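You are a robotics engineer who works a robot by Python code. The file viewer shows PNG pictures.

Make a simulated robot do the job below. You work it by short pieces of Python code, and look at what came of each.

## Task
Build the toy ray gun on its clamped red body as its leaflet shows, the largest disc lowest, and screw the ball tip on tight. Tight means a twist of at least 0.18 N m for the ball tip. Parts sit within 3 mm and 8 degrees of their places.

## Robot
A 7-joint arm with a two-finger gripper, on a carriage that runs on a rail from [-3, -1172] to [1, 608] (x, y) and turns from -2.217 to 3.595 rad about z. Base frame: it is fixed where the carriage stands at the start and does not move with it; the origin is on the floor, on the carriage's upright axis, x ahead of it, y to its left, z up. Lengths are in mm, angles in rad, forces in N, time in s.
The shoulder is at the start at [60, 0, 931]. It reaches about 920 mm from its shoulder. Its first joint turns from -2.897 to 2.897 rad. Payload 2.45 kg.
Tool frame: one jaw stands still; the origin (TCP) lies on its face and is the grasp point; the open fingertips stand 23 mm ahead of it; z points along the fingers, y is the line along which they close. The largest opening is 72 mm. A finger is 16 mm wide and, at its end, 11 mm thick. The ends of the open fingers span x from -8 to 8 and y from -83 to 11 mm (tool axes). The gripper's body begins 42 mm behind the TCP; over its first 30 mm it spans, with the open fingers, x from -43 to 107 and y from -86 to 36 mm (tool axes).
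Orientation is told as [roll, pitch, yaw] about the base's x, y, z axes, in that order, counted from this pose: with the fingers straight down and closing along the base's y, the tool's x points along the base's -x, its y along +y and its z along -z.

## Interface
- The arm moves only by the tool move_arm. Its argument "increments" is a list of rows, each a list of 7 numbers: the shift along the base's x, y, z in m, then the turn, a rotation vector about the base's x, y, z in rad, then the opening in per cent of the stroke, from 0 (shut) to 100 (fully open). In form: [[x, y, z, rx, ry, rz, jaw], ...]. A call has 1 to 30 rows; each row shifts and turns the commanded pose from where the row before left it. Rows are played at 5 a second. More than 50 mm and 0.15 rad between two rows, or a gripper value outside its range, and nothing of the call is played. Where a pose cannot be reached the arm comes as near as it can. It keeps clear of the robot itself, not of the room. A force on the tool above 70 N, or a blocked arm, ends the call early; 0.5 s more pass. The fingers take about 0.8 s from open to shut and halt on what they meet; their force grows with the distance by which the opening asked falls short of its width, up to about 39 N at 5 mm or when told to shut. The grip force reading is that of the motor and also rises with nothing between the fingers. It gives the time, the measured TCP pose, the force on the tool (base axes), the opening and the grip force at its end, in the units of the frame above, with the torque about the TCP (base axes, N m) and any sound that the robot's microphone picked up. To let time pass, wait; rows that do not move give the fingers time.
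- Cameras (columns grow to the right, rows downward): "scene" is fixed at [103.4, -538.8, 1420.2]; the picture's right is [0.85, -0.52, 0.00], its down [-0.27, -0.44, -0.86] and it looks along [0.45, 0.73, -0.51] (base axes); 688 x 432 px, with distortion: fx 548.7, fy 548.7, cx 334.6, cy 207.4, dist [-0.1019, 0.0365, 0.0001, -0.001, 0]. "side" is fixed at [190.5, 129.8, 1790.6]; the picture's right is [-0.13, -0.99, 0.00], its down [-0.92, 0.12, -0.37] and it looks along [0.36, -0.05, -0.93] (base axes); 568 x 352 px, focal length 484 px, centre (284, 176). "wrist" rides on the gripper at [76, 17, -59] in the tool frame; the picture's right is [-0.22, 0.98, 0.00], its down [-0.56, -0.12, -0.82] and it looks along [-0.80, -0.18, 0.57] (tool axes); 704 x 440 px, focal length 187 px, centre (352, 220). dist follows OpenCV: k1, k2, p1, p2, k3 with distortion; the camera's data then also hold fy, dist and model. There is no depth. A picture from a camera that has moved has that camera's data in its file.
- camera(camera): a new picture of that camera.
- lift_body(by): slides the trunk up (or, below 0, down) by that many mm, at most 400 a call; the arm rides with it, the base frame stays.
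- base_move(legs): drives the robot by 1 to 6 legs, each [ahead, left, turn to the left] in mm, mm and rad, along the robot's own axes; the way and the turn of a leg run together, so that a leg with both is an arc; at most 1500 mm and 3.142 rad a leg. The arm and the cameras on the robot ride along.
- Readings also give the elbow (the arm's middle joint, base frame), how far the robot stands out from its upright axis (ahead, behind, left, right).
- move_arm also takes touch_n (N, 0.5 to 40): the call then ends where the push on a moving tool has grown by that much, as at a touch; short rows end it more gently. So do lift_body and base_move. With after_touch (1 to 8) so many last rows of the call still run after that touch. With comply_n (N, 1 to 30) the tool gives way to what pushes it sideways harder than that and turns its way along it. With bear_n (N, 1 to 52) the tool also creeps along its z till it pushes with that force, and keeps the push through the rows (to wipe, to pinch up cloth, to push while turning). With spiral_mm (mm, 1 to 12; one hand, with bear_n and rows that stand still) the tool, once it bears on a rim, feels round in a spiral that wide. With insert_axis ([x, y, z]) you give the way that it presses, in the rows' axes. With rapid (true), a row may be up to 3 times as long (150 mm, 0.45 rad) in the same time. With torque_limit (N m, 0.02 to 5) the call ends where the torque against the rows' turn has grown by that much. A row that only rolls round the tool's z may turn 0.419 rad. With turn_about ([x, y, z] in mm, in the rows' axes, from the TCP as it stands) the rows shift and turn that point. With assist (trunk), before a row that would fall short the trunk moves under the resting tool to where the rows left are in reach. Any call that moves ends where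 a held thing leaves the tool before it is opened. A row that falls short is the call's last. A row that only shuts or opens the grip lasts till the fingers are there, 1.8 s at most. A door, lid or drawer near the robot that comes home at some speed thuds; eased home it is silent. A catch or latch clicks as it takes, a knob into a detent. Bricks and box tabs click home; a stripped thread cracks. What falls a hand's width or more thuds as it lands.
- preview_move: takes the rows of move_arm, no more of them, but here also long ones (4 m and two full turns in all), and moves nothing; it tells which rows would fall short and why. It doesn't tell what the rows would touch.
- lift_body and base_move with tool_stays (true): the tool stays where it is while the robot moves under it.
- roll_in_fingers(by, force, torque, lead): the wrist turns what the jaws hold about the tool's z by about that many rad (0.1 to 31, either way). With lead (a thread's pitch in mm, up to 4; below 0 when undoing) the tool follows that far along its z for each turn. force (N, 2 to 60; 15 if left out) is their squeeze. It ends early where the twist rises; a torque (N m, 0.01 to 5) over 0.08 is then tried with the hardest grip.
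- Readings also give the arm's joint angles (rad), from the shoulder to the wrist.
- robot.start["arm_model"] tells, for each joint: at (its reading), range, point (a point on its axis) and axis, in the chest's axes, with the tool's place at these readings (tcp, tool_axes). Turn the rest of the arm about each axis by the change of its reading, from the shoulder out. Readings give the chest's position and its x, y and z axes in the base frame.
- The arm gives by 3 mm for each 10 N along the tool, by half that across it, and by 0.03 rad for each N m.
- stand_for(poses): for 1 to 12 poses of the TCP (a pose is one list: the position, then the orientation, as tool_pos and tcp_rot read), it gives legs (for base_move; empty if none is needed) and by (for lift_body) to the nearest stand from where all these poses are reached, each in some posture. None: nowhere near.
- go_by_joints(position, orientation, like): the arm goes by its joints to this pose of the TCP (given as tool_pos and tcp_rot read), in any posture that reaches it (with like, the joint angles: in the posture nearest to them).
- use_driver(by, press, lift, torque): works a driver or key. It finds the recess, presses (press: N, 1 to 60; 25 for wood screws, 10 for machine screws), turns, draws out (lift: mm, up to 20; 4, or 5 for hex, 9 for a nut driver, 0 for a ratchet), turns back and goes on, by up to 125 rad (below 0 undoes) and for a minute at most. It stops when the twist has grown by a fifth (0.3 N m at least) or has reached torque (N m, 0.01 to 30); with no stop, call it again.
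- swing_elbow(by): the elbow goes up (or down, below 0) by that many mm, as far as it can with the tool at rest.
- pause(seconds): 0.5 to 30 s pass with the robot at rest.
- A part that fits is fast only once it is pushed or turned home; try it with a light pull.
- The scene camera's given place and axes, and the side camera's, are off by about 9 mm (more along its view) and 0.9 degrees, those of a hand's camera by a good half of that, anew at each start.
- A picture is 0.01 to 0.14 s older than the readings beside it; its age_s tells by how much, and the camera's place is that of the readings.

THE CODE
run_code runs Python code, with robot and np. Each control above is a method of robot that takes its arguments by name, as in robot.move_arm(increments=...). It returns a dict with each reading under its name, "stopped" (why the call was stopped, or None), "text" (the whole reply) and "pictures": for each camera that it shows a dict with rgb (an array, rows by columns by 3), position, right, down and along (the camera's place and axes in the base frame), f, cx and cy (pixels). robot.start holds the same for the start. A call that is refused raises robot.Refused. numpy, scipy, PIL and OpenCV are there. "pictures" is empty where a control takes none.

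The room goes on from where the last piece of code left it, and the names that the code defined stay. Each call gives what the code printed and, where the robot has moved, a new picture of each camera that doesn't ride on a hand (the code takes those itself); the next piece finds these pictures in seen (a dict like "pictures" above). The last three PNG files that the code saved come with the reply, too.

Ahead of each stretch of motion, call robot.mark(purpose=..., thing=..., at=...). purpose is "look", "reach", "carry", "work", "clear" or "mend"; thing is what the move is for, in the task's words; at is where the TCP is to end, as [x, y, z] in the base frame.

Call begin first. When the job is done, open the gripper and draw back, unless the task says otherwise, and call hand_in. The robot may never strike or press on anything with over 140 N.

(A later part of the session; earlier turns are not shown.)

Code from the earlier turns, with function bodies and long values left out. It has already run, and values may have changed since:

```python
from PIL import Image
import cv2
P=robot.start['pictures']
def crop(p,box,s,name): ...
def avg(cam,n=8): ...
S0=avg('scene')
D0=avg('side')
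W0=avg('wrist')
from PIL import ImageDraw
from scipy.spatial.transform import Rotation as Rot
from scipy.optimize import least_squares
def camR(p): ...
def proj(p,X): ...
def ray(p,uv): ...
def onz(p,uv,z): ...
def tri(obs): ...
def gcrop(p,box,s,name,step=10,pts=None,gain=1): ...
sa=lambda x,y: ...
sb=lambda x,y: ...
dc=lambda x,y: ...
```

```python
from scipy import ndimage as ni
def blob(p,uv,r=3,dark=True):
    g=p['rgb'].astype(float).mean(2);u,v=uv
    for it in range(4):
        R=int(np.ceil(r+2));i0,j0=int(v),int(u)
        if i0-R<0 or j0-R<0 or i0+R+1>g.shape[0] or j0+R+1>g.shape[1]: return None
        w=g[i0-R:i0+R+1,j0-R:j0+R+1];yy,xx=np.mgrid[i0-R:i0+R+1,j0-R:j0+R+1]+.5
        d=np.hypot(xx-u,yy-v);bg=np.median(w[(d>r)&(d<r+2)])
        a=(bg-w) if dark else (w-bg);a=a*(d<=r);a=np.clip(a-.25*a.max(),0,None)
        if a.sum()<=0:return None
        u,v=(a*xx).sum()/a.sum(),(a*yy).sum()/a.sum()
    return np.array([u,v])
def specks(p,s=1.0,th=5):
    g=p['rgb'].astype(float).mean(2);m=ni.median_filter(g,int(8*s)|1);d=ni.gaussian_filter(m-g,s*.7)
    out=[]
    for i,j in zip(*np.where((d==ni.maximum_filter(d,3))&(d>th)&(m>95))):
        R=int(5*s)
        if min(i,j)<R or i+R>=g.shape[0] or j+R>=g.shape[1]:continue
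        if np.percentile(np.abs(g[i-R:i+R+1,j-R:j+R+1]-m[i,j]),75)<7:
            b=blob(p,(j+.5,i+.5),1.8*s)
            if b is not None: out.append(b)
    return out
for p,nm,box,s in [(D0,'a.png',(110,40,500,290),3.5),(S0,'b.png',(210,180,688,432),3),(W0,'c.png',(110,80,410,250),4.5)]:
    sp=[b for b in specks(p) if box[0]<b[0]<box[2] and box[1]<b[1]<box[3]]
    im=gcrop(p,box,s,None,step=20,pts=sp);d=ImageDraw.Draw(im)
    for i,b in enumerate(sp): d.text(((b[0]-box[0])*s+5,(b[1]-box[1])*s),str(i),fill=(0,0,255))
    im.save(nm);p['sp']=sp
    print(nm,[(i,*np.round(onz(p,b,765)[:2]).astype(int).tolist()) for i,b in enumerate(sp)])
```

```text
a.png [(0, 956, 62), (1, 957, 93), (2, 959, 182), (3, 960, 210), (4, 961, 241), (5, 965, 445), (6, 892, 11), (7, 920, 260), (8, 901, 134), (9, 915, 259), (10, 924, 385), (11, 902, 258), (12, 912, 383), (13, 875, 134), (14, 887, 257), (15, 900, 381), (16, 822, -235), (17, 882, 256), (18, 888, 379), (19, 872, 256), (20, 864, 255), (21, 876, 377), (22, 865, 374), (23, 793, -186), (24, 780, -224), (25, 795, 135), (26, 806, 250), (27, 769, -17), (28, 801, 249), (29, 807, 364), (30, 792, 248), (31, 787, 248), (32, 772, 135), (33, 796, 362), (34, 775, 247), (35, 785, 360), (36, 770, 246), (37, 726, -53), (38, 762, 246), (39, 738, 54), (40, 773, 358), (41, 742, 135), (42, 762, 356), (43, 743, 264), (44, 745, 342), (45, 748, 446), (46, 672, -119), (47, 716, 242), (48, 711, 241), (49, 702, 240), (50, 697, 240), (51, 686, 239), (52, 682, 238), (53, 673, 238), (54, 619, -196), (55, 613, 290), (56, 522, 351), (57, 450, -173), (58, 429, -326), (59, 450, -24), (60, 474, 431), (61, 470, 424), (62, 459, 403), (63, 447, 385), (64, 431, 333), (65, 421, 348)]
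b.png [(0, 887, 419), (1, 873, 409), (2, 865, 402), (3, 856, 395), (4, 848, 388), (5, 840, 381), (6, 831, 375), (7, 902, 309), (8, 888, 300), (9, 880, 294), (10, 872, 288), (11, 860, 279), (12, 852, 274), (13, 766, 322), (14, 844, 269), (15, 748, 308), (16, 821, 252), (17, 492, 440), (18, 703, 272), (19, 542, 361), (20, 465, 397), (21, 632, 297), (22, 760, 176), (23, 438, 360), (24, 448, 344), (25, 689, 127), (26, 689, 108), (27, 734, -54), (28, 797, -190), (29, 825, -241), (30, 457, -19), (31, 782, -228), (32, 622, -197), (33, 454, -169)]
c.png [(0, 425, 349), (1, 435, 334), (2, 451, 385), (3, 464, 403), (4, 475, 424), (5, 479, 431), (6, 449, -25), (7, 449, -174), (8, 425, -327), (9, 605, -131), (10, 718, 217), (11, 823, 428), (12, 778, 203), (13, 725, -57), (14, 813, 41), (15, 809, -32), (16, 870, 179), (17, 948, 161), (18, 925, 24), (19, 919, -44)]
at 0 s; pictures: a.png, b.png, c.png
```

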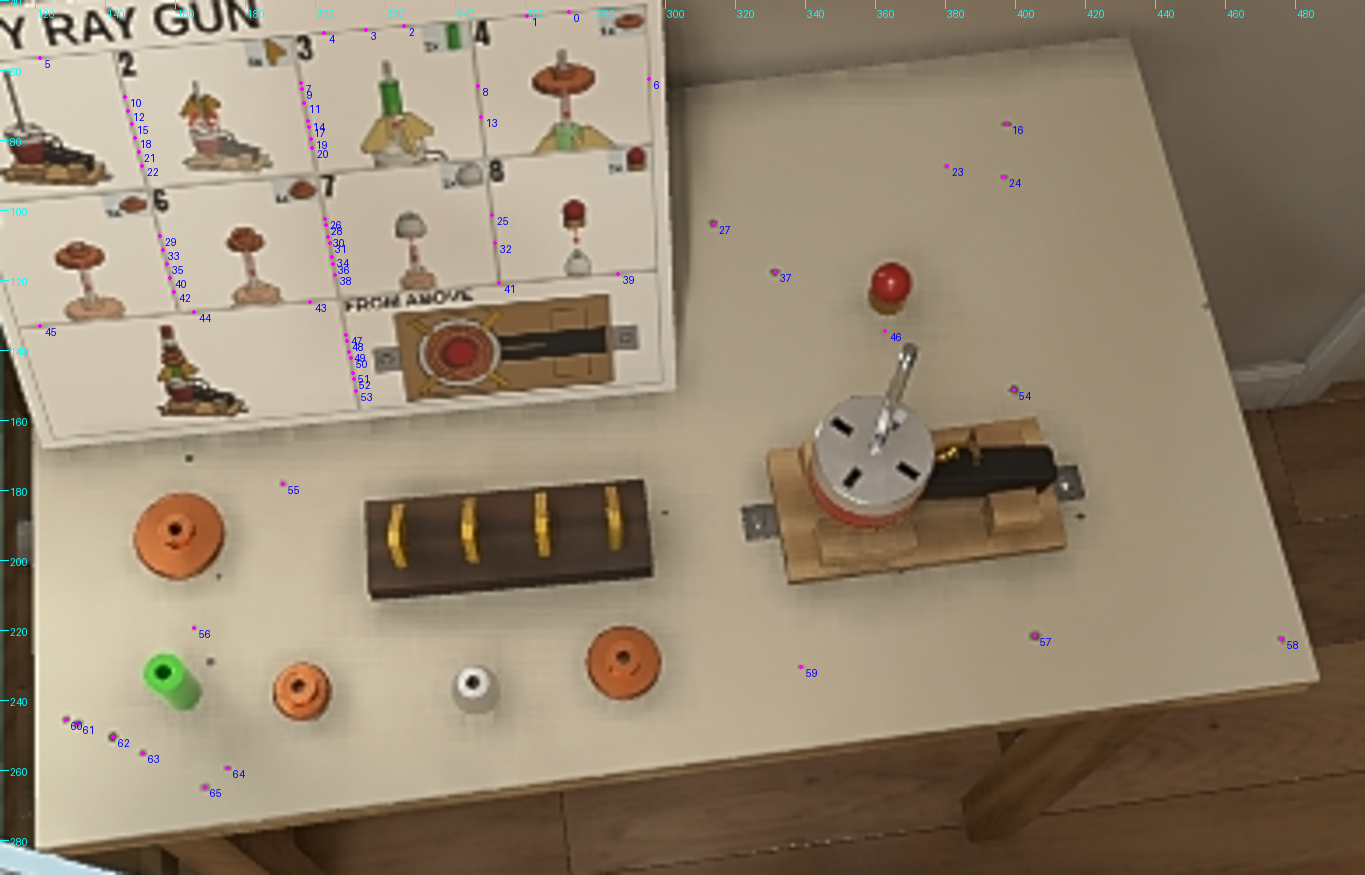

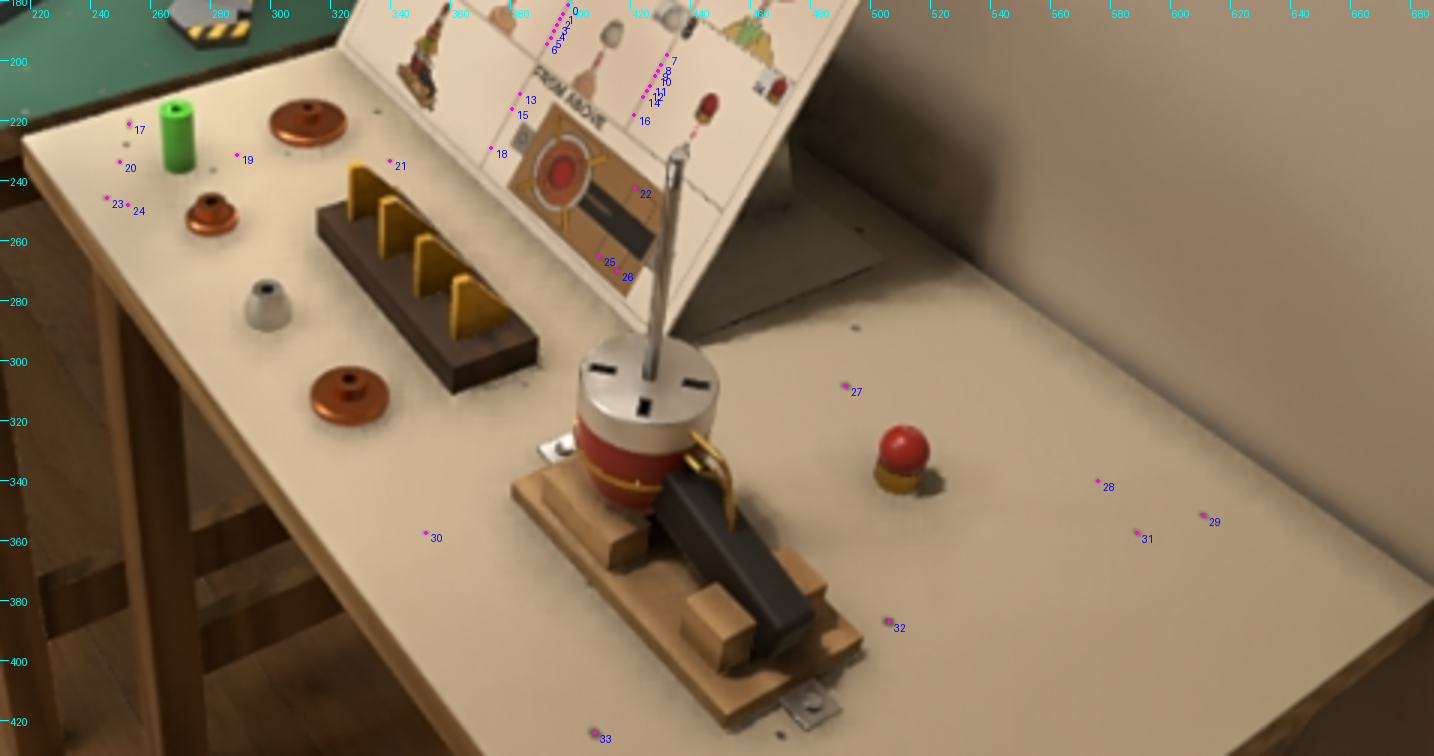

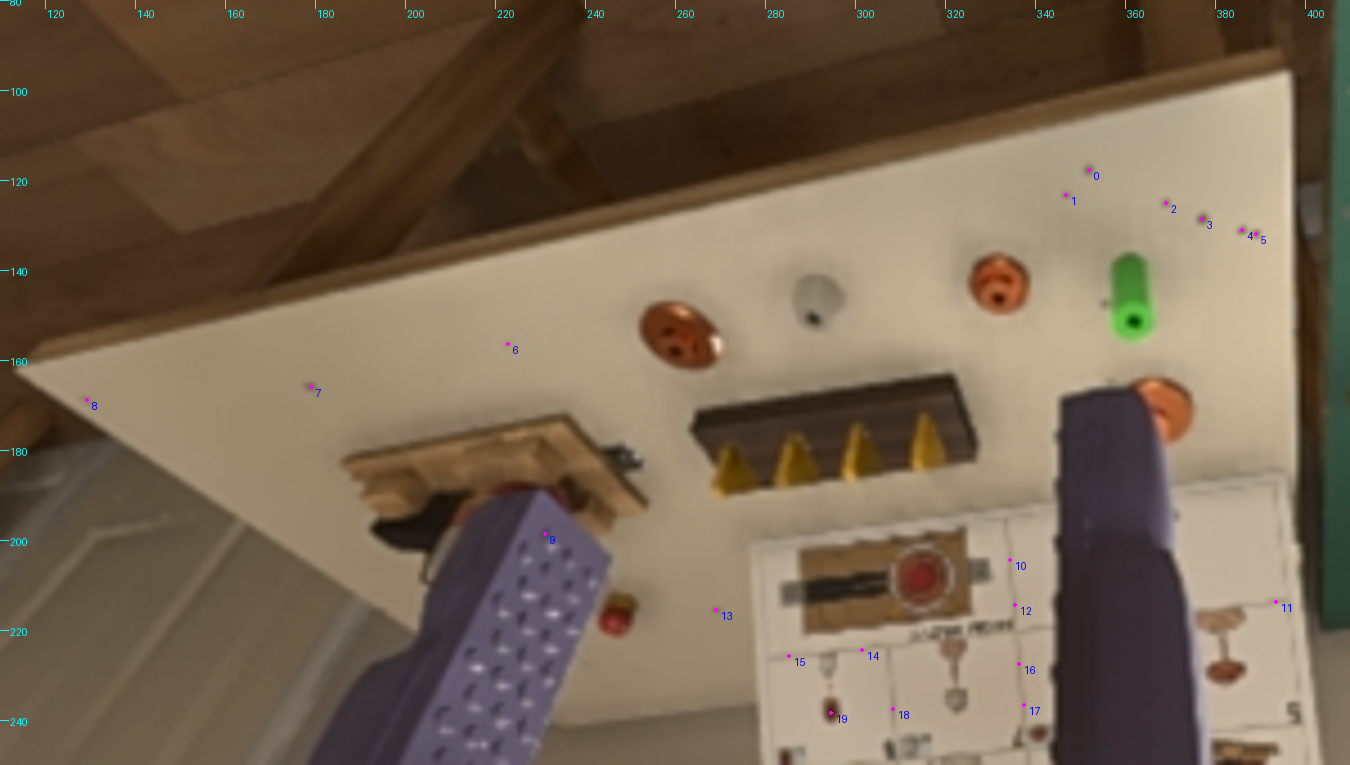

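```python
V={'S':S0,'D':D0,'W0':W0}
OB={}
def add(n,v,uv,w=1):
    if uv is not None: OB.setdefault(n,{})[v]=(np.array(uv,float),w)
for d,s,w in [(65,23,0),(64,24,1),(63,20,2),(62,None,3),(61,None,4),(60,None,5),(59,30,6),(57,33,7),(58,None,8),(37,27,13),(56,19,None),(55,21,None),(54,32,None),(23,28,None),(16,29,None),(24,31,None),(27,None,None)]:
    n='t%d'%d;add(n,'D',D0['sp'][d])
    if s is not None:add(n,'S',S0['sp'][s])
    if w is not None:add(n,'W0',W0['sp'][w])
s3=lambda x,y:(210+x/3,180+y/3);d3=lambda x,y:(110+x/3.5,40+y/3.5);w6=lambda x,y:(170+x/6,85+y/6)
add('t62','S',blob(S0,s3(126,144),2));add('t27','S',blob(S0,s3(856,328),2))
for n,s,d in [('ta',(377,111),(189,458)),('tb',(212,170),(210,661)),('tc',(524,384),(665,512)),('td',(781,735),(1080,516))]:
    add(n,'S',blob(S0,s3(*s),2));add(n,'D',blob(D0,d3(*d),2))
for n,s,d,w in [('green',sa(167,183),dc(147,527),w6(1152,398)),('big',sa(474,180),dc(160,365),None),('small',sa(247,398),dc(301,544),w6(971,368)),('cone',sa(377,604),dc(500,540),w6(724,395)),('mid',sa(569,813),dc(672,511),w6(540,438)),
 ('slotA',sb(276,497),dc(934,305),None),('slotB',sb(358,574),dc(999,298),None)]:
    r=4.5 if 'slot' in n else 2.6
    add(n,'S',blob(S0,s,r));add(n,'D',blob(D0,d,r))
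    if w:add(n,'W0',blob(W0,w,1.8))
add('ball','S',sb(879,660));add('ball','D',(310+54.7,105+15.7));add('ball','W0',w6(460,797),.5)
def corr(p,x):
    q=dict(p);R=camR(p);q['position']=np.array(p['position'])+R.T@x[:3]
    R2=Rot.from_rotvec(x[3:6]).as_matrix().T@R;q['right'],q['down'],q['along']=R2;return q
PT={};CAL={'S':np.zeros(6),'D':np.zeros(6),'W':np.zeros(6)};DV={};ZT=[765.]
EXTRA=[]
def cam(v):
    if v[0] in 'SD':return corr(V[v],CAL[v[0]])
    return corr(corr(V[v],CAL['W']),DV.get(v,np.zeros(6)))
def ba(show=True):
    names=[n for n in OB if len(OB[n])>=2]
    for n in names:
        if n not in PT:PT[n]=tri([(cam(v),o[0]) for v,o in OB[n].items()])[0]
    wv=[v for v in V if v[0]=='W']
    x0=np.concatenate([CAL['S'],CAL['D'],CAL['W'],ZT]+[DV.get(v,np.zeros(6)) for v in wv]+[PT[n] for n in names])
    k=19+6*len(wv)
    idx={v:[i for i,n in enumerate(names) if v in OB[n]] for v in V}
    idx={v:i for v,i in idx.items() if i}
    uv={v:np.array([OB[names[i]][v][0] for i in idx[v]]) for v in idx};ww={v:np.array([OB[names[i]][v][1] for i in idx[v]])[:,None] for v in idx}
    ti=[i for i,n in enumerate(names) if n[0]=='t']
    def setx(x):
        CAL['S'],CAL['D'],CAL['W']=x[:6],x[6:12],x[12:18];ZT[0]=x[18]
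        for i,v in enumerate(wv):DV[v]=x[19+6*i:25+6*i]
        X=x[k:].reshape(-1,3)
        for n,p in zip(names,X):PT[n]=p
        return X
    def f(x):
        X=setx(x.copy());r=[]
        for v in idx:
            e=((proj(cam(v),X[idx[v]])-uv[v])*ww[v]/.25).ravel();r.append(np.sign(e)*np.sqrt(8*np.log1p(e*e/8)))
        sg=np.array([5,5,9,.009,.009,.009])
        r+=[x[:6]/sg,x[6:12]/sg,x[12:18]/(sg*.6),(X[ti,2]-x[18])/.1]
        r+=[DV[v]/np.array([.3,.3,.3,.001,.001,.001]) for v in wv]
        r+=[np.atleast_1d(e()) for e in EXTRA]
        return np.concatenate(r)
    s=least_squares(f,x0,x_scale='jac',max_nfev=60);X=setx(s.x)
    sd=np.sqrt(np.diag(np.linalg.pinv(s.jac.T@s.jac,rcond=1e-15)))
    print('cost',s.cost,'n',len(s.fun),'ZT',ZT,sd[18])
    for c,o in zip('SDW',(0,6,12)):print(c,CAL[c][:3],CAL[c][3:]*1000,'sd',sd[o:o+3],sd[o+3:o+6]*1000)
    for v in idx:
        e=np.linalg.norm(proj(cam(v),X[idx[v]])-uv[v],axis=1);print(v,len(e),'med %.2f'%np.median(e),[(names[i],round(a,1)) for i,a in zip(idx[v],e) if a>.8],*( (DV[v][:3],DV[v][3:]*1000) if v in DV else ()))
    if show:
        for i,n in enumerate(names):
            if n[0]!='t':print(n,PT[n],sd[k+3*i:k+3*i+3])
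ba();ba()
```

```text
cost 8.947447251448919 n 185 ZT [np.float64(763.2720597747604)] 5.0848884267735395
S [ 0.35 -0.58 -0.04] [-8.25 -6.95 -7.74] sd [3.82 3.54 6.56] [1.93 3.51 2.28]
D [-0.23 -0.15 -0.15] [ 0.66  1.04 13.27] sd [3.56 3.45 5.23] [3.43 3.61 3.58]
W [-0.14 -0.29 -0.09] [0.41 1.97 1.97] sd [2.81 2.61 3.94] [3.26 3.63 2.91]
S 26 med 0.07 []
D 29 med 0.11 []
W0 15 med 0.08 [] [-0. -0. -0.] [0.01 0.07 0.07]
green [487.39 360.94 809.9 ] [4.3  3.28 4.81]
big [588.84 355.99 781.06] [4.86 3.53 5.11]
small [476.2  286.22 780.72] [4.17 3.1  4.96]
cone [462.1  179.73 784.67] [3.99 3.01 4.88]
mid [466.45  86.46 780.82] [3.95 3.16 4.9 ]
slotA [530.99 -58.13 867.22] [4.1  3.71 4.42]
slotB [530.84 -91.3  867.27] [4.11 3.86 4.42]
ball [ 695.55 -127.5   784.91] [5.19 4.43 5.  ]
cost 8.947447251091063 n 185 ZT [np.float64(763.2720598647459)] 5.084826335186218
S [ 0.35 -0.58 -0.04] [-8.25 -6.95 -7.74] sd [3.82 3.54 6.56] [1.93 3.51 2.28]
D [-0.23 -0.15 -0.15] [ 0.66  1.04 13.27] sd [3.56 3.45 5.23] [3.43 3.61 3.58]
W [-0.14 -0.29 -0.09] [0.41 1.97 1.97] sd [2.81 2.61 3.94] [3.26 3.63 2.91]
S 26 med 0.07 []
D 29 med 0.11 []
W0 15 med 0.08 [] [-0. -0. -0.] [0.01 0.07 0.07]
green [487.39 360.94 809.9 ] [4.3  3.28 4.81]
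big [588.84 355.99 781.06] [4.86 3.53 5.11]
small [476.2  286.22 780.72] [4.17 3.1  4.96]
cone [462.1  179.73 784.67] [3.99 3.01 4.88]
mid [466.45  86.46 780.82] [3.95 3.16 4.9 ]
slotA [530.99 -58.13 867.22] [4.1  3.71 4.42]
slotB [530.84 -91.3  867.27] [4.11 3.86 4.42]
ball [ 695.55 -127.5   784.91] [5.19 4.43 5.  ]
at 0 s; pictures: none, as the robot has not moved
```

```python
gcrop(S0,(310,225,395,315),13,'a.png',gain=1.6)
im1=gcrop(D0,(140,45,250,100),11,None);im2=gcrop(D0,(140,120,300,165),7.5,None)
im=Image.new('RGB',(1210,950));im.paste(im1,(0,0));im.paste(im2,(0,610));im.save('b.png')
src=np.float32([(379,81),(513,150),(432,294),(322,195)]);dst=np.float32([(0,0),(1400,0),(1400,1000),(0,1000)])
Image.fromarray(cv2.warpPerspective(S0['rgb'],cv2.getPerspectiveTransform(src,dst),(1400,1000),flags=cv2.INTER_CUBIC)).save('c.png')
zs=867.25
for n,v,uv in [('C','S',blob(S0,sb(462,528),5)),('D','D',blob(D0,dc(922,247),4.5))]: print(n,onz(cam(v),uv,zs))
d12=lambda x,y:(205+x/12,165+y/12)
for i,(st,dt,sbb,db) in enumerate([((587,312),(208,345),(575,445),(237,444)),((660,395),(461,322),(647,533),(485,430)),((744,483),(714,300),(729,624),(728,408)),((832,579),(963,278),(816,722),(968,386))]):
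    print(i,tri([(cam('S'),sa(*st)),(cam('D'),d12(*dt))]),tri([(cam('S'),sa(*sbb)),(cam('D'),d12(*db))]))
print(tri([(cam('S'),sa(815,790)),(cam('D'),d12(1098,440))]),tri([(cam('S'),sa(497,420)),(cam('D'),d12(125,525))]),tri([(cam('S'),sa(1010,718)),(cam('D'),d12(1066,143))]))
print(tri([(cam('S'),sb(422,75)),(cam('D'),(370,139.7))]))
```

```text
C [563.53 -91.42 867.25]
D [564.13 -58.39 867.25]
0 (array([546.7 , 215.27, 827.93]), [array([-0.3,  0.1]), array([ 0. , -0.3])]) (array([543.01, 215.71, 783.95]), [array([-0.2,  0.1]), array([ 0. , -0.2])])
1 (array([543.81, 170.88, 828.43]), [array([ 0.1, -0. ]), array([-0. ,  0.1])]) (array([539.21, 170.52, 784.16]), [array([-0.2,  0.1]), array([ 0. , -0.2])])
2 (array([541.7 , 126.23, 828.62]), [array([ 0., -0.]), array([-0.,  0.])]) (array([537.28, 125.96, 784.09]), [array([-0.3,  0.1]), array([ 0. , -0.2])])
3 (array([539.78,  82.19, 827.81]), [array([ 0.1, -0. ]), array([-0. ,  0.1])]) (array([535.59,  81.81, 783.31]), [array([-0.3,  0.1]), array([ 0. , -0.2])])
(array([521.36,  59.91, 783.58]), [array([-0.,  0.]), array([ 0., -0.])]) (array([530.27, 237.39, 783.94]), [array([-0.2,  0.1]), array([ 0. , -0.2])]) (array([579.58,  57.26, 783.59]), [array([ 0.1, -0.1]), array([-0. ,  0.1])])
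(array([548.17, -74.17, 999.64]), [array([ 0.3, -0.1]), array([-0.1,  0.2])])
at 0 s; pictures: a.png, b.png, c.png
```

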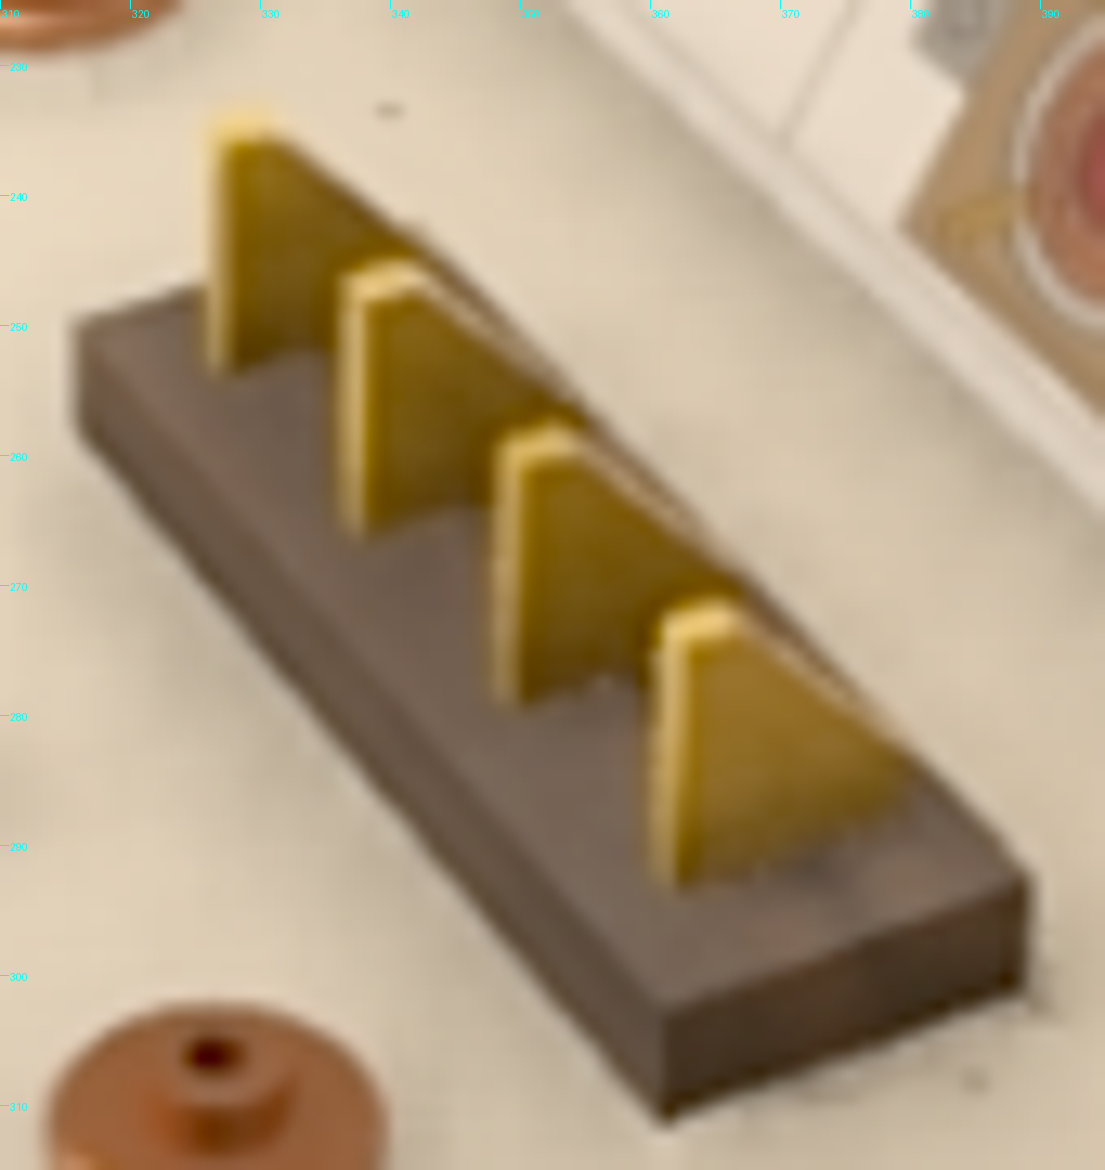

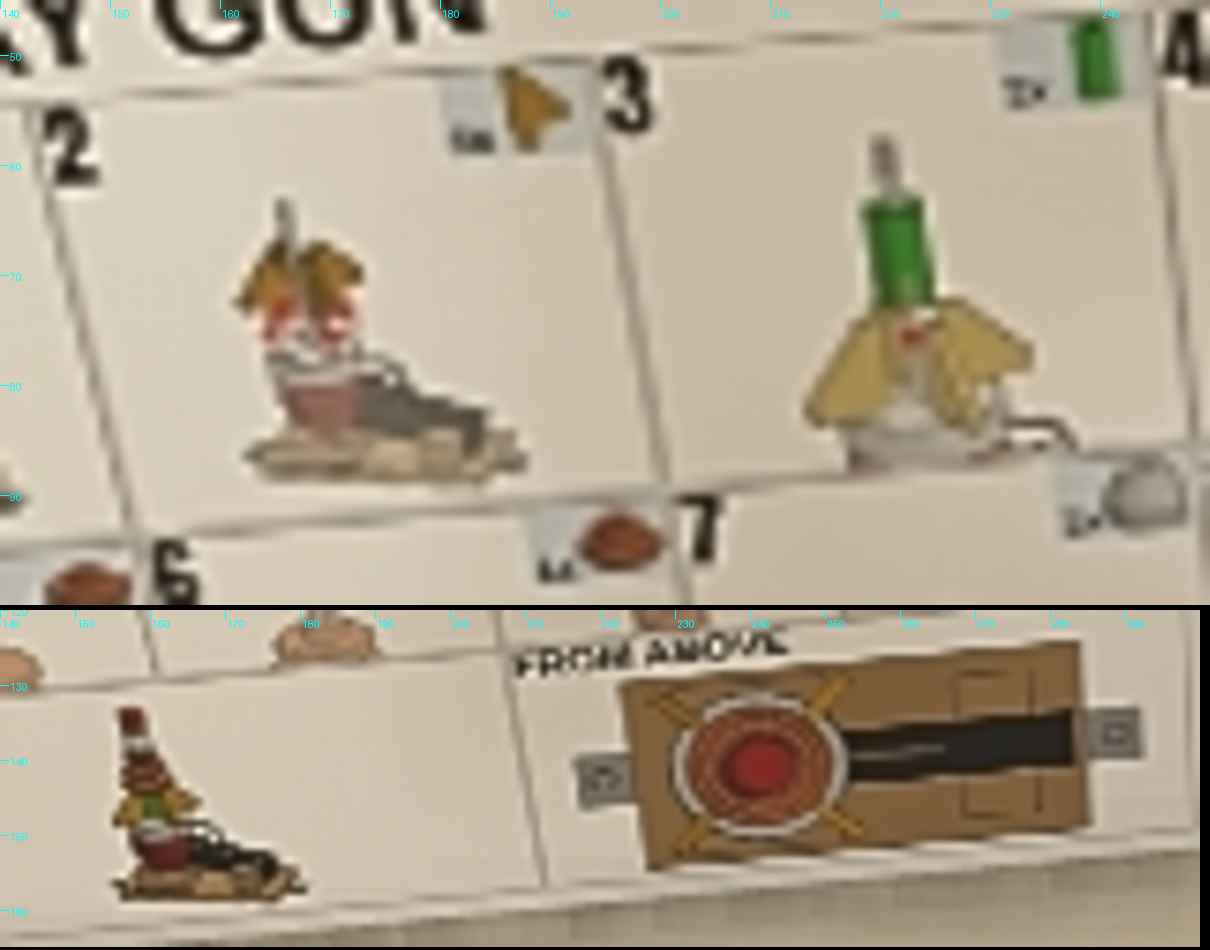

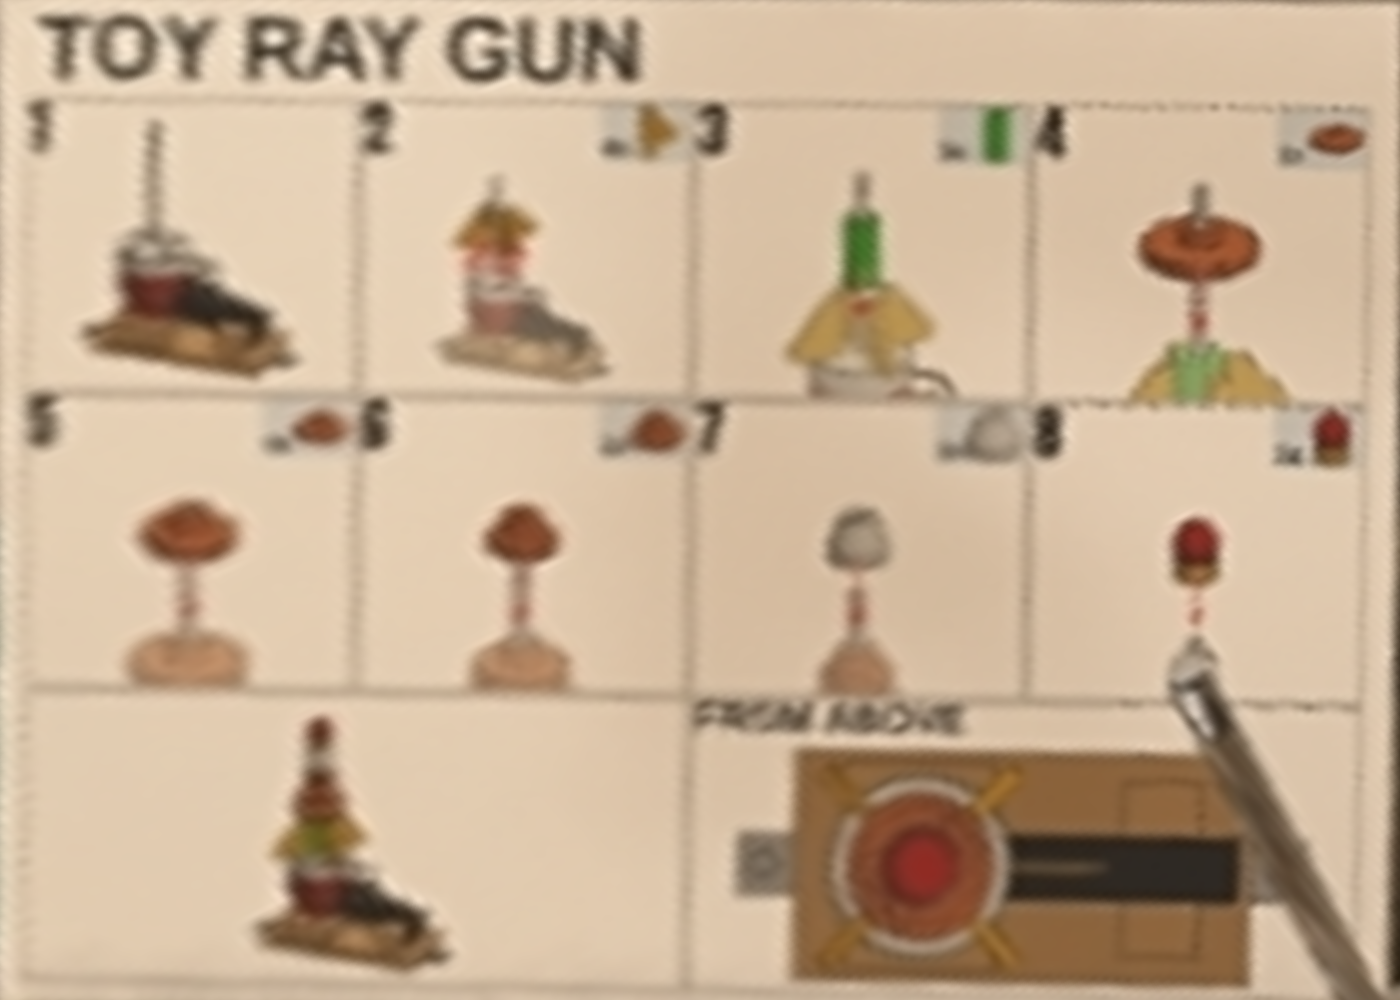

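```python
R0=np.diag([-1.,1,-1])
def rpy2R(r):return Rot.from_euler('xyz',r).as_matrix()@R0
def R2rpy(R):return Rot.from_matrix(R@R0).as_euler('xyz')
def Rout(phi,th):
    e=np.array([np.cos(phi),np.sin(phi),0]);ez=np.array([0,0,1.])
    z=-np.cos(th)*ez-np.sin(th)*e;x=np.cos(th)*e-np.sin(th)*ez
    return np.stack([x,np.cross(z,x),z],1)
st=robot.start;Rt=rpy2R(st['tcp_rot']);pt=np.array(st['tool_pos'])
pts=[(x,y,z) for x in(-43,43) for y in (-86,36) for z in(-42,-72)]+[(x,y,23) for x in(-8,8) for y in(-83,-72,0,11)]+[(76,17,-59)]
gcrop(S0,(85,0,195,110),10,'a.png',pts=proj(cam('S'),pt+np.array(pts)@Rt.T),gain=1.6)
for s,d in [((379,81),(82,44)),((513,150),(298.5,26)),((322,195),(122,167.5))]:print(tri([(cam('S'),s),(cam('D'),d)]))
print(onz(cam('D'),(303,151.5),764), onz(cam('D'),(120.5,281),763),onz(cam('D'),(486,234),763))
for th in (20,25):
  for phi,p in [(-3,(557,80,822)),(-3,(564,213,822)),(45,(573,-49,905)),(-45,(573,-100,905)),(135,(521,-49,905)),(-135,(521,-100,905))]:
    r=robot.stand_for(poses=[list(p)+R2rpy(Rout(np.radians(phi),np.radians(th))).tolist()]);print(th,phi,r['text'])
```

```text
(array([ 810.4 ,  435.22, 1026.78]), [array([ 0.6, -0.3]), array([-0.1,  0.7])])
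(array([ 794.47,   19.93, 1027.89]), [array([-0.1,  0.1]), array([ 0. , -0.1])])
(array([662.96, 442.48, 769.26]), [array([ 0.2, -0.1]), array([-0. ,  0.2])])
[647.33  25.32 764.  ] [405.97 451.79 763.  ] [ 396.88 -339.15  763.  ]
20 -3 legs: []
by: 0.0
20 -3 legs: [[0.2, 72.8, 0.0]]
by: 0.0
20 45 legs: []
by: 0.0
20 -45 legs: []
by: 0.0
20 135 legs: []
by: 0.0
20 -135 legs: []
by: 0.0
25 -3 legs: []
by: 0.0
25 -3 legs: [[0.3, 147.8, 0.0]]
by: 0.0
25 45 legs: []
by: 0.0
25 -45 legs: []
by: 100.0
25 135 legs: []
by: 0.0
25 -135 legs: []
by: 0.0
at 0 s; pictures: scene, side, a.png
```

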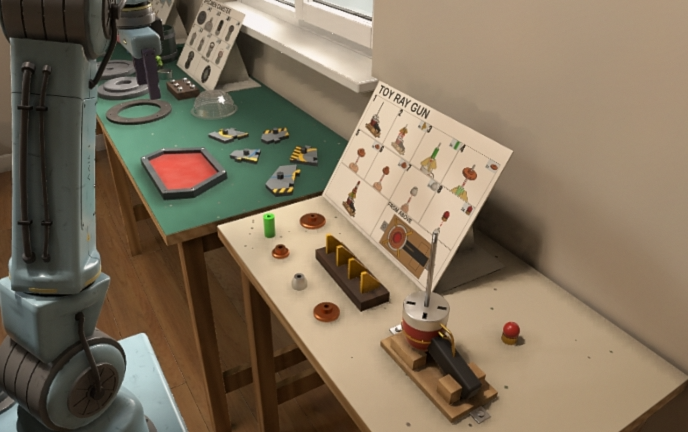

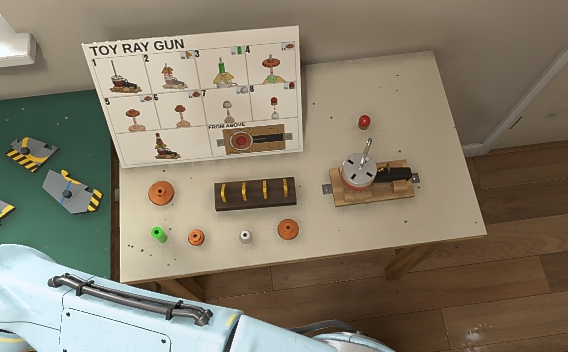

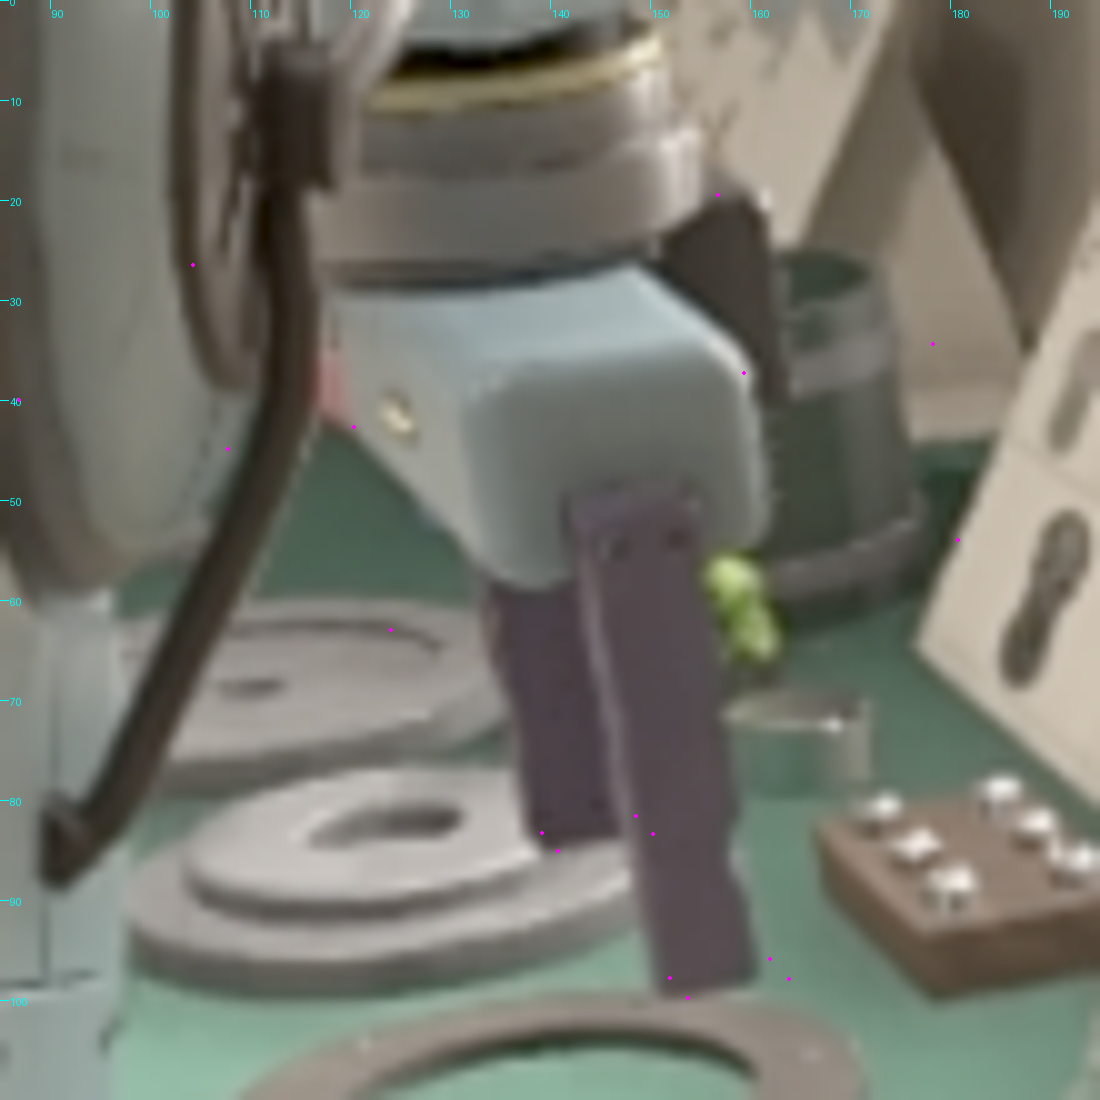

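```python
AM=robot.start['arm_model'];qa=np.array(AM['at']);QL=np.array(AM['range']);AP=np.array(AM['point']);AA=np.array(AM['axis']);AA/=np.linalg.norm(AA,axis=1)[:,None]
def fk(q,chest):
    R=np.eye(3);t=np.array(chest,float);pts=[];ax=[]
    for i in range(7):
        pts.append(R@AP[i]+t);ax.append(R@AA[i])
        Ri=cv2.Rodrigues(AA[i]*(q[i]-qa[i]))[0];t=t+R@(AP[i]-Ri@AP[i]);R=R@Ri
    return R@np.array(AM['tcp'])+t,R@np.array(AM['tool_axes']).T,np.array(pts),np.array(ax)
def ik(p,R,q0,chest,it=60):
    q=np.array(q0,float)
    for i in range(it):
        x,Rx,pts,ax=fk(q,chest);e=np.r_[(p-x)/300,Rot.from_matrix(R@Rx.T).as_rotvec()]
        if np.linalg.norm(e)<1e-4:break
        J=np.vstack([np.cross(ax,x-pts).T/300,ax.T]);dq=J.T@np.linalg.solve(J@J.T+1e-4*np.eye(6),e)
        q=np.clip(q+dq*min(1,.4/np.abs(dq).max()),QL[:,0],QL[:,1])
    return q,np.linalg.norm(e)
rng=np.random.default_rng(0)
poses=[(-3,(557,80,820)),(-3,(564,213,820)),(45,(573,-49,905)),(-45,(573,-100,905)),(135,(521,-49,905)),(-135,(521,-100,905))]
for ch in [(0,0,931),(0,0,1100)]:
  for phi,p in poses:
    sols=[]
    for k in range(40):
        q0=rng.uniform(QL[:,0],QL[:,1])*[.3,.5,.3,1,1,1,1]
        q,e=ik(np.array(p),Rout(np.radians(phi),np.radians(19)),q0,ch)
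        if e<1e-3:sols.append(q)
    for sg in(1,-1):
        s=[q for q in sols if q[5]*sg>0]
        if s:
            q=min(s,key=lambda q:abs(q[2]));print(ch,phi,len(s),q,fk(q,ch)[2][3].round())
        else:print(ch,phi,sg,None)
```

```text
(0, 0, 931) -3 15 [-0.06  0.77  0.12  1.61 -0.37  1.29  3.  ] [ 368.   24. 1197.]
(0, 0, 931) -3 9 [-0.18  0.76 -0.06  1.61 -2.67 -1.3   0.47] [ 364.   52. 1198.]
(0, 0, 931) -3 15 [-0.43  0.85 -0.13  1.43 -0.17  1.41  3.  ] [ 361.  133. 1171.]
(0, 0, 931) -3 9 [-0.29  0.85  0.11  1.43 -2.69 -1.39  0.79] [ 374.   99. 1171.]
(0, 0, 931) 45 12 [ 0.    0.63 -0.01  1.57 -0.65  1.41  2.06] [ 330.   -2. 1236.]
(0, 0, 931) 45 9 [-0.14  0.64 -0.24  1.57 -2.86 -1.38 -0.4 ] [ 331.   30. 1234.]
(0, 0, 931) -45 15 [ 0.39  0.68  0.23  1.49 -0.39  1.5  -3.  ] [ 326. -101. 1223.]
(0, 0, 931) -45 13 [ 0.26  0.67  0.02  1.49 -2.54 -1.51  0.91] [ 333.  -73. 1225.]
(0, 0, 931) 135 19 [-0.06  0.36 -0.09  2.07 -0.56  0.58  0.95] [ 239.    7. 1297.]
(0, 0, 931) 135 7 [-0.04  0.36 -0.07  2.07  2.86 -0.59 -1.87] [ 239.    4. 1297.]
(0, 0, 931) -135 18 [ 0.49  0.41  0.21  1.99  0.18  0.72 -1.56] [ 237.  -85. 1288.]
(0, 0, 931) -135 9 [ 0.45  0.41  0.15  1.99 -2.55 -0.73  1.92] [ 239.  -79. 1289.]
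(0, 0, 1100) -3 10 [-0.14  1.07 -0.01  1.58 -0.16  0.95  3.  ] [ 431.   53. 1260.]
(0, 0, 1100) -3 20 [-0.13  1.07  0.01  1.58 -2.82 -0.95  0.39] [ 432.   49. 1260.]
(0, 0, 1100) -3 11 [-0.45  1.14 -0.16  1.4   0.05  1.11  3.  ] [ 409.  163. 1234.]
(0, 0, 1100) -3 15 [-0.41  1.14 -0.1   1.4  -2.57 -1.09  0.51] [ 414.  151. 1235.]
(0, 0, 1100) 45 13 [ 0.08  0.9   0.11  1.65 -0.69  1.03  2.39] [ 401.  -24. 1323.]
(0, 0, 1100) 45 11 [ 0.2   0.92  0.28  1.65  2.86 -1.09 -0.06] [ 400.  -57. 1317.]
(0, 0, 1100) -45 21 [ 0.29  0.93  0.06  1.57 -0.15  1.09 -3.  ] [ 394.  -97. 1313.]
(0, 0, 1100) -45 14 [ 0.37  0.94  0.19  1.57 -2.83 -1.09  0.83] [ 388. -120. 1310.]
(0, 0, 1100) 135 20 [ 0.25  0.75  0.3   2.15 -1.69  0.49  2.12] [ 356.  -65. 1373.]
(0, 0, 1100) 135 14 [ 0.01  0.72 -0.01  2.15  1.74 -0.26 -0.87] [ 357.   -4. 1379.]
(0, 0, 1100) -135 20 [ 0.21  0.75 -0.15  2.07  1.08  0.49 -2.36] [ 357.  -69. 1371.]
(0, 0, 1100) -135 10 [ 0.28  0.75 -0.06  2.07 -1.91 -0.43  1.08] [ 351.  -87. 1372.]
at 0 s; pictures: none, as the robot has not moved
```

```python
def ik3(p,R,q0,chest,q3):
    def f(q):
        x,Rx,_,_=fk(q,chest);return np.r_[(p-x)/300,Rot.from_matrix(R@Rx.T).as_rotvec(),q[2]-q3]
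    s=least_squares(f,q0);return s.x,s.cost
TH=np.radians(19)
for ch in [(0,0,931),(0,0,1030)]:
  for q3 in (0.4,0.8):
    print(ch,q3)
    q=np.array([-0.18,0.76,-0.06,1.61,-2.67,-1.3,0.47])
    for phi,p,th in [(-3,(557,80,820),TH),(-3,(564,213,820),TH),(-3,(564,130,930),TH),(45,(573,-49,905),TH),(90,(547,-20,935),TH),(135,(521,-49,905),TH),(180,(547,-75,1060),0),(180,(487,360,810),0),(90,(547,-20,935),TH),(-3,(600,-75,930),TH),(-45,(573,-100,905),TH),(-90,(547,-130,905),TH),(-135,(521,-100,905),TH),(-180,(547,-75,1060),0),(-180,(487,360,810),0)]:
        q,e=ik3(np.array(p),Rout(np.radians(phi),th),q,ch,q3);print(phi,p,q,round(e,5),fk(q,ch)[2][3].round())
```

```text
(0, 0, 931) 0.4
-3 (557, 80, 820) [ 0.12  0.8   0.4   1.61 -2.99 -1.31  0.77] 0.0 [ 375.  -22. 1188.]
-3 (564, 213, 820) [-0.13  0.88  0.4   1.43 -2.91 -1.4   0.97] 0.0 [ 391.   57. 1162.]
-3 (564, 130, 930) [ 0.02  0.68  0.4   1.44 -2.78 -1.64  0.93] 0.0 [ 344.    9. 1223.]
45 (573, -49, 905) [ 0.27  0.66  0.4   1.57 -3.19 -1.5  -0.05] 0.0 [ 331.  -60. 1229.]
90 (547, -20, 935) [ 0.21  0.48  0.4   1.79 -3.4  -1.23 -0.74] 0.0 [ 277.  -32. 1275.]
135 (521, -49, 905) [ 0.34  0.38  0.4   2.07 -3.69 -0.7  -1.58] 0.0 [ 239.  -47. 1294.]
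180 (547, -75, 1060) [ 0.44  0.36  0.4   1.53 -2.84 -1.52 -2.72] 0.0 [ 226.  -62. 1298.]
180 (487, 360, 810) [-0.44  0.79  0.4   1.62 -3.29 -0.94 -1.88] 0.0 [ 338.  148. 1190.]
90 (547, -20, 935) [ 0.21  0.48  0.4   1.79 -3.4  -1.23 -0.74] 0.0 [ 277.  -32. 1275.]
-3 (600, -75, 930) [ 0.35  0.75  0.4   1.31 -2.85 -1.77  0.67] 0.0 [ 349.  -90. 1204.]
-45 (573, -100, 905) [ 0.5   0.7   0.4   1.49 -2.77 -1.5   1.1 ] 0.0 [ 321. -125. 1218.]
-90 (547, -130, 905) [ 0.65  0.59  0.4   1.7  -2.71 -1.16  1.52] 0.0 [ 273. -142. 1248.]
-135 (521, -100, 905) [ 0.64  0.43  0.4   1.99 -2.74 -0.7   2.07] 0.0 [ 230. -108. 1285.]
-180 (547, -75, 1060) [ 0.44  0.36  0.4   1.53 -2.84 -1.52  3.56] 0.0 [ 226.  -62. 1298.]
-180 (487, 360, 810) [-0.44  0.79  0.4   1.62 -3.29 -0.94  4.4 ] 0.0 [ 338.  148. 1190.]
(0, 0, 931) 0.8
-3 (557, 80, 820) [ 0.35  0.92  0.8   1.61 -3.26 -1.43  1.07] 0.0 [ 388.  -89. 1156.]
-3 (564, 213, 820) [ 0.08  0.99  0.8   1.43 -3.2  -1.5   1.26] 0.0 [ 416.   -1. 1130.]
-3 (564, 130, 930) [ 0.23  0.78  0.8   1.44 -2.99 -1.71  1.17] 0.0 [ 363.  -44. 1200.]
45 (573, -49, 905) [ 0.5   0.77  0.8   1.57 -3.35 -1.66  0.21] 0.0 [ 337. -120. 1205.]
90 (547, -20, 935) [ 0.48  0.57  0.8   1.79 -3.55 -1.38 -0.51] 0.0 [ 287.  -88. 1258.]
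135 (521, -49, 905) [ 0.64  0.47  0.8   2.07 -3.87 -0.86 -1.33] 0.0 [ 243. -102. 1281.]
180 (547, -75, 1060) [ 0.71  0.43  0.8   1.53 -2.99 -1.57 -2.55] 0.0 [ 226. -105. 1288.]
180 (487, 360, 810) [-0.21  0.91  0.8   1.62 -3.61 -1.11 -1.55] 0.0 [ 384.   99. 1158.]
90 (547, -20, 935) [ 0.48  0.57  0.8   1.79 -3.55 -1.38 -0.51] 0.0 [ 287.  -88. 1258.]
-3 (600, -75, 930) [ 0.55  0.85  0.8   1.31 -3.04 -1.88  0.91] 0.0 [ 349. -144. 1180.]
-45 (573, -100, 905) [ 0.72  0.81  0.8   1.49 -3.01 -1.55  1.35] 0.0 [ 313. -183. 1193.]
-90 (547, -130, 905) [ 0.89  0.7   0.8   1.7  -3.01 -1.17  1.79] 0.0 [ 257. -202. 1226.]
-135 (521, -100, 905) [ 0.93  0.52  0.8   1.99 -3.12 -0.69  2.42] 0.0 [ 217. -164. 1270.]
-180 (547, -75, 1060) [ 0.71  0.43  0.8   1.53 -2.99 -1.57  3.73] 0.0 [ 226. -105. 1288.]
-180 (487, 360, 810) [-0.21  0.91  0.8   1.62 -3.61 -1.11  4.73] 0.0 [ 384.   99. 1158.]
(0, 0, 1030) 0.4
-3 (557, 80, 820) [ 0.12  0.98  0.4   1.62 -3.16 -1.11  0.76] 0.0 [ 416.  -27. 1227.]
-3 (564, 213, 820) [-0.13  1.05  0.4   1.44 -3.05 -1.2   0.93] 0.0 [ 424.   61. 1203.]
-3 (564, 130, 930) [ 0.02  0.81  0.4   1.53 -2.94 -1.37  0.85] 0.0 [ 380.    7. 1283.]
45 (573, -49, 905) [ 0.27  0.81  0.4   1.64 -3.37 -1.27 -0.01] 0.0 [ 371.  -71. 1284.]
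90 (547, -20, 935) [ 0.21  0.64  0.4   1.89 -3.65 -1.01 -0.6 ] 0.0 [ 328.  -42. 1335.]
135 (521, -49, 905) [ 0.33  0.59  0.4   2.15 -4.2  -0.56 -1.13] 0.0 [ 307.  -69. 1347.]
180 (547, -75, 1060) [ 0.44  0.44  0.4   1.73 -3.01 -1.19 -2.79] 0.0 [ 252.  -75. 1382.]
180 (487, 360, 810) [-0.44  0.97  0.4   1.63 -3.5  -0.76 -1.81] 0.0 [ 375.  166. 1229.]
90 (547, -20, 935) [ 0.21  0.64  0.4   1.89 -3.65 -1.01 -0.6 ] 0.0 [ 328.  -42. 1335.]
-3 (600, -75, 930) [ 0.36  0.87  0.4   1.41 -3.02 -1.5   0.6 ] 0.0 [ 377. -103. 1264.]
-45 (573, -100, 905) [ 0.5   0.84  0.4   1.56 -2.92 -1.24  1.02] 0.0 [ 354. -143. 1273.]
-90 (547, -130, 905) [ 0.64  0.75  0.4   1.77 -2.84 -0.89  1.43] 0.0 [ 311. -170. 1302.]
-135 (521, -100, 905) [ 0.63  0.63  0.4   2.07 -2.85 -0.39  1.96] 0.0 [ 284. -145. 1338.]
-180 (547, -75, 1060) [ 0.44  0.44  0.4   1.73 -3.01 -1.19  3.49] 0.0 [ 252.  -75. 1382.]
-180 (487, 360, 810) [-0.44  0.97  0.4   1.63 -3.5  -0.76  4.48] 0.0 [ 375.  166. 1229.]
(0, 0, 1030) 0.8
-3 (557, 80, 820) [ 0.35  1.11  0.8   1.62 -3.49 -1.29  1.11] 0.0 [ 423. -102. 1185.]
-3 (564, 213, 820) [ 0.08  1.17  0.8   1.44 -3.4  -1.34  1.26] 0.0 [ 445.   -3. 1163.]
-3 (564, 130, 930) [ 0.24  0.93  0.8   1.53 -3.21 -1.48  1.14] 0.0 [ 398.  -55. 1252.]
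45 (573, -49, 905) [ 0.5   0.93  0.8   1.64 -3.58 -1.49  0.28] 0.0 [ 373. -141. 1250.]
90 (547, -20, 935) [ 0.47  0.76  0.8   1.89 -3.82 -1.25 -0.33] 0.0 [ 338. -111. 1307.]
135 (521, -49, 905) [ 0.62  0.71  0.8   2.15 -4.31 -0.85 -0.93] 0.0 [ 309. -144. 1319.]
180 (547, -75, 1060) [ 0.71  0.53  0.8   1.73 -3.22 -1.26 -2.56] 0.0 [ 250. -128. 1367.]
180 (487, 360, 810) [-0.21  1.11  0.8   1.63 -3.88 -1.01 -1.43] 0.0 [ 421.  107. 1186.]
90 (547, -20, 935) [ 0.47  0.76  0.8   1.89 -3.82 -1.25 -0.33] 0.0 [ 338. -111. 1307.]
-3 (600, -75, 930) [ 0.56  0.98  0.8   1.41 -3.26 -1.64  0.88] 0.0 [ 373. -164. 1233.]
-45 (573, -100, 905) [ 0.72  0.96  0.8   1.56 -3.23 -1.34  1.34] 0.0 [ 340. -210. 1239.]
-90 (547, -130, 905) [ 0.89  0.88  0.8   1.77 -3.26 -0.94  1.82] 0.0 [ 288. -239. 1269.]
-135 (521, -100, 905) [ 0.91  0.75  0.8   2.07 -3.62 -0.46  2.7 ] 0.0 [ 263. -217. 1309.]
-180 (547, -75, 1060) [ 0.71  0.53  0.8   1.73 -3.22 -1.26  3.72] 0.0 [ 250. -128. 1367.]
-180 (487, 360, 810) [-0.21  1.11  0.8   1.63 -3.88 -1.01  4.85] 0.0 [ 421.  107. 1186.]
at 0 s; pictures: none, as the robot has not moved
```

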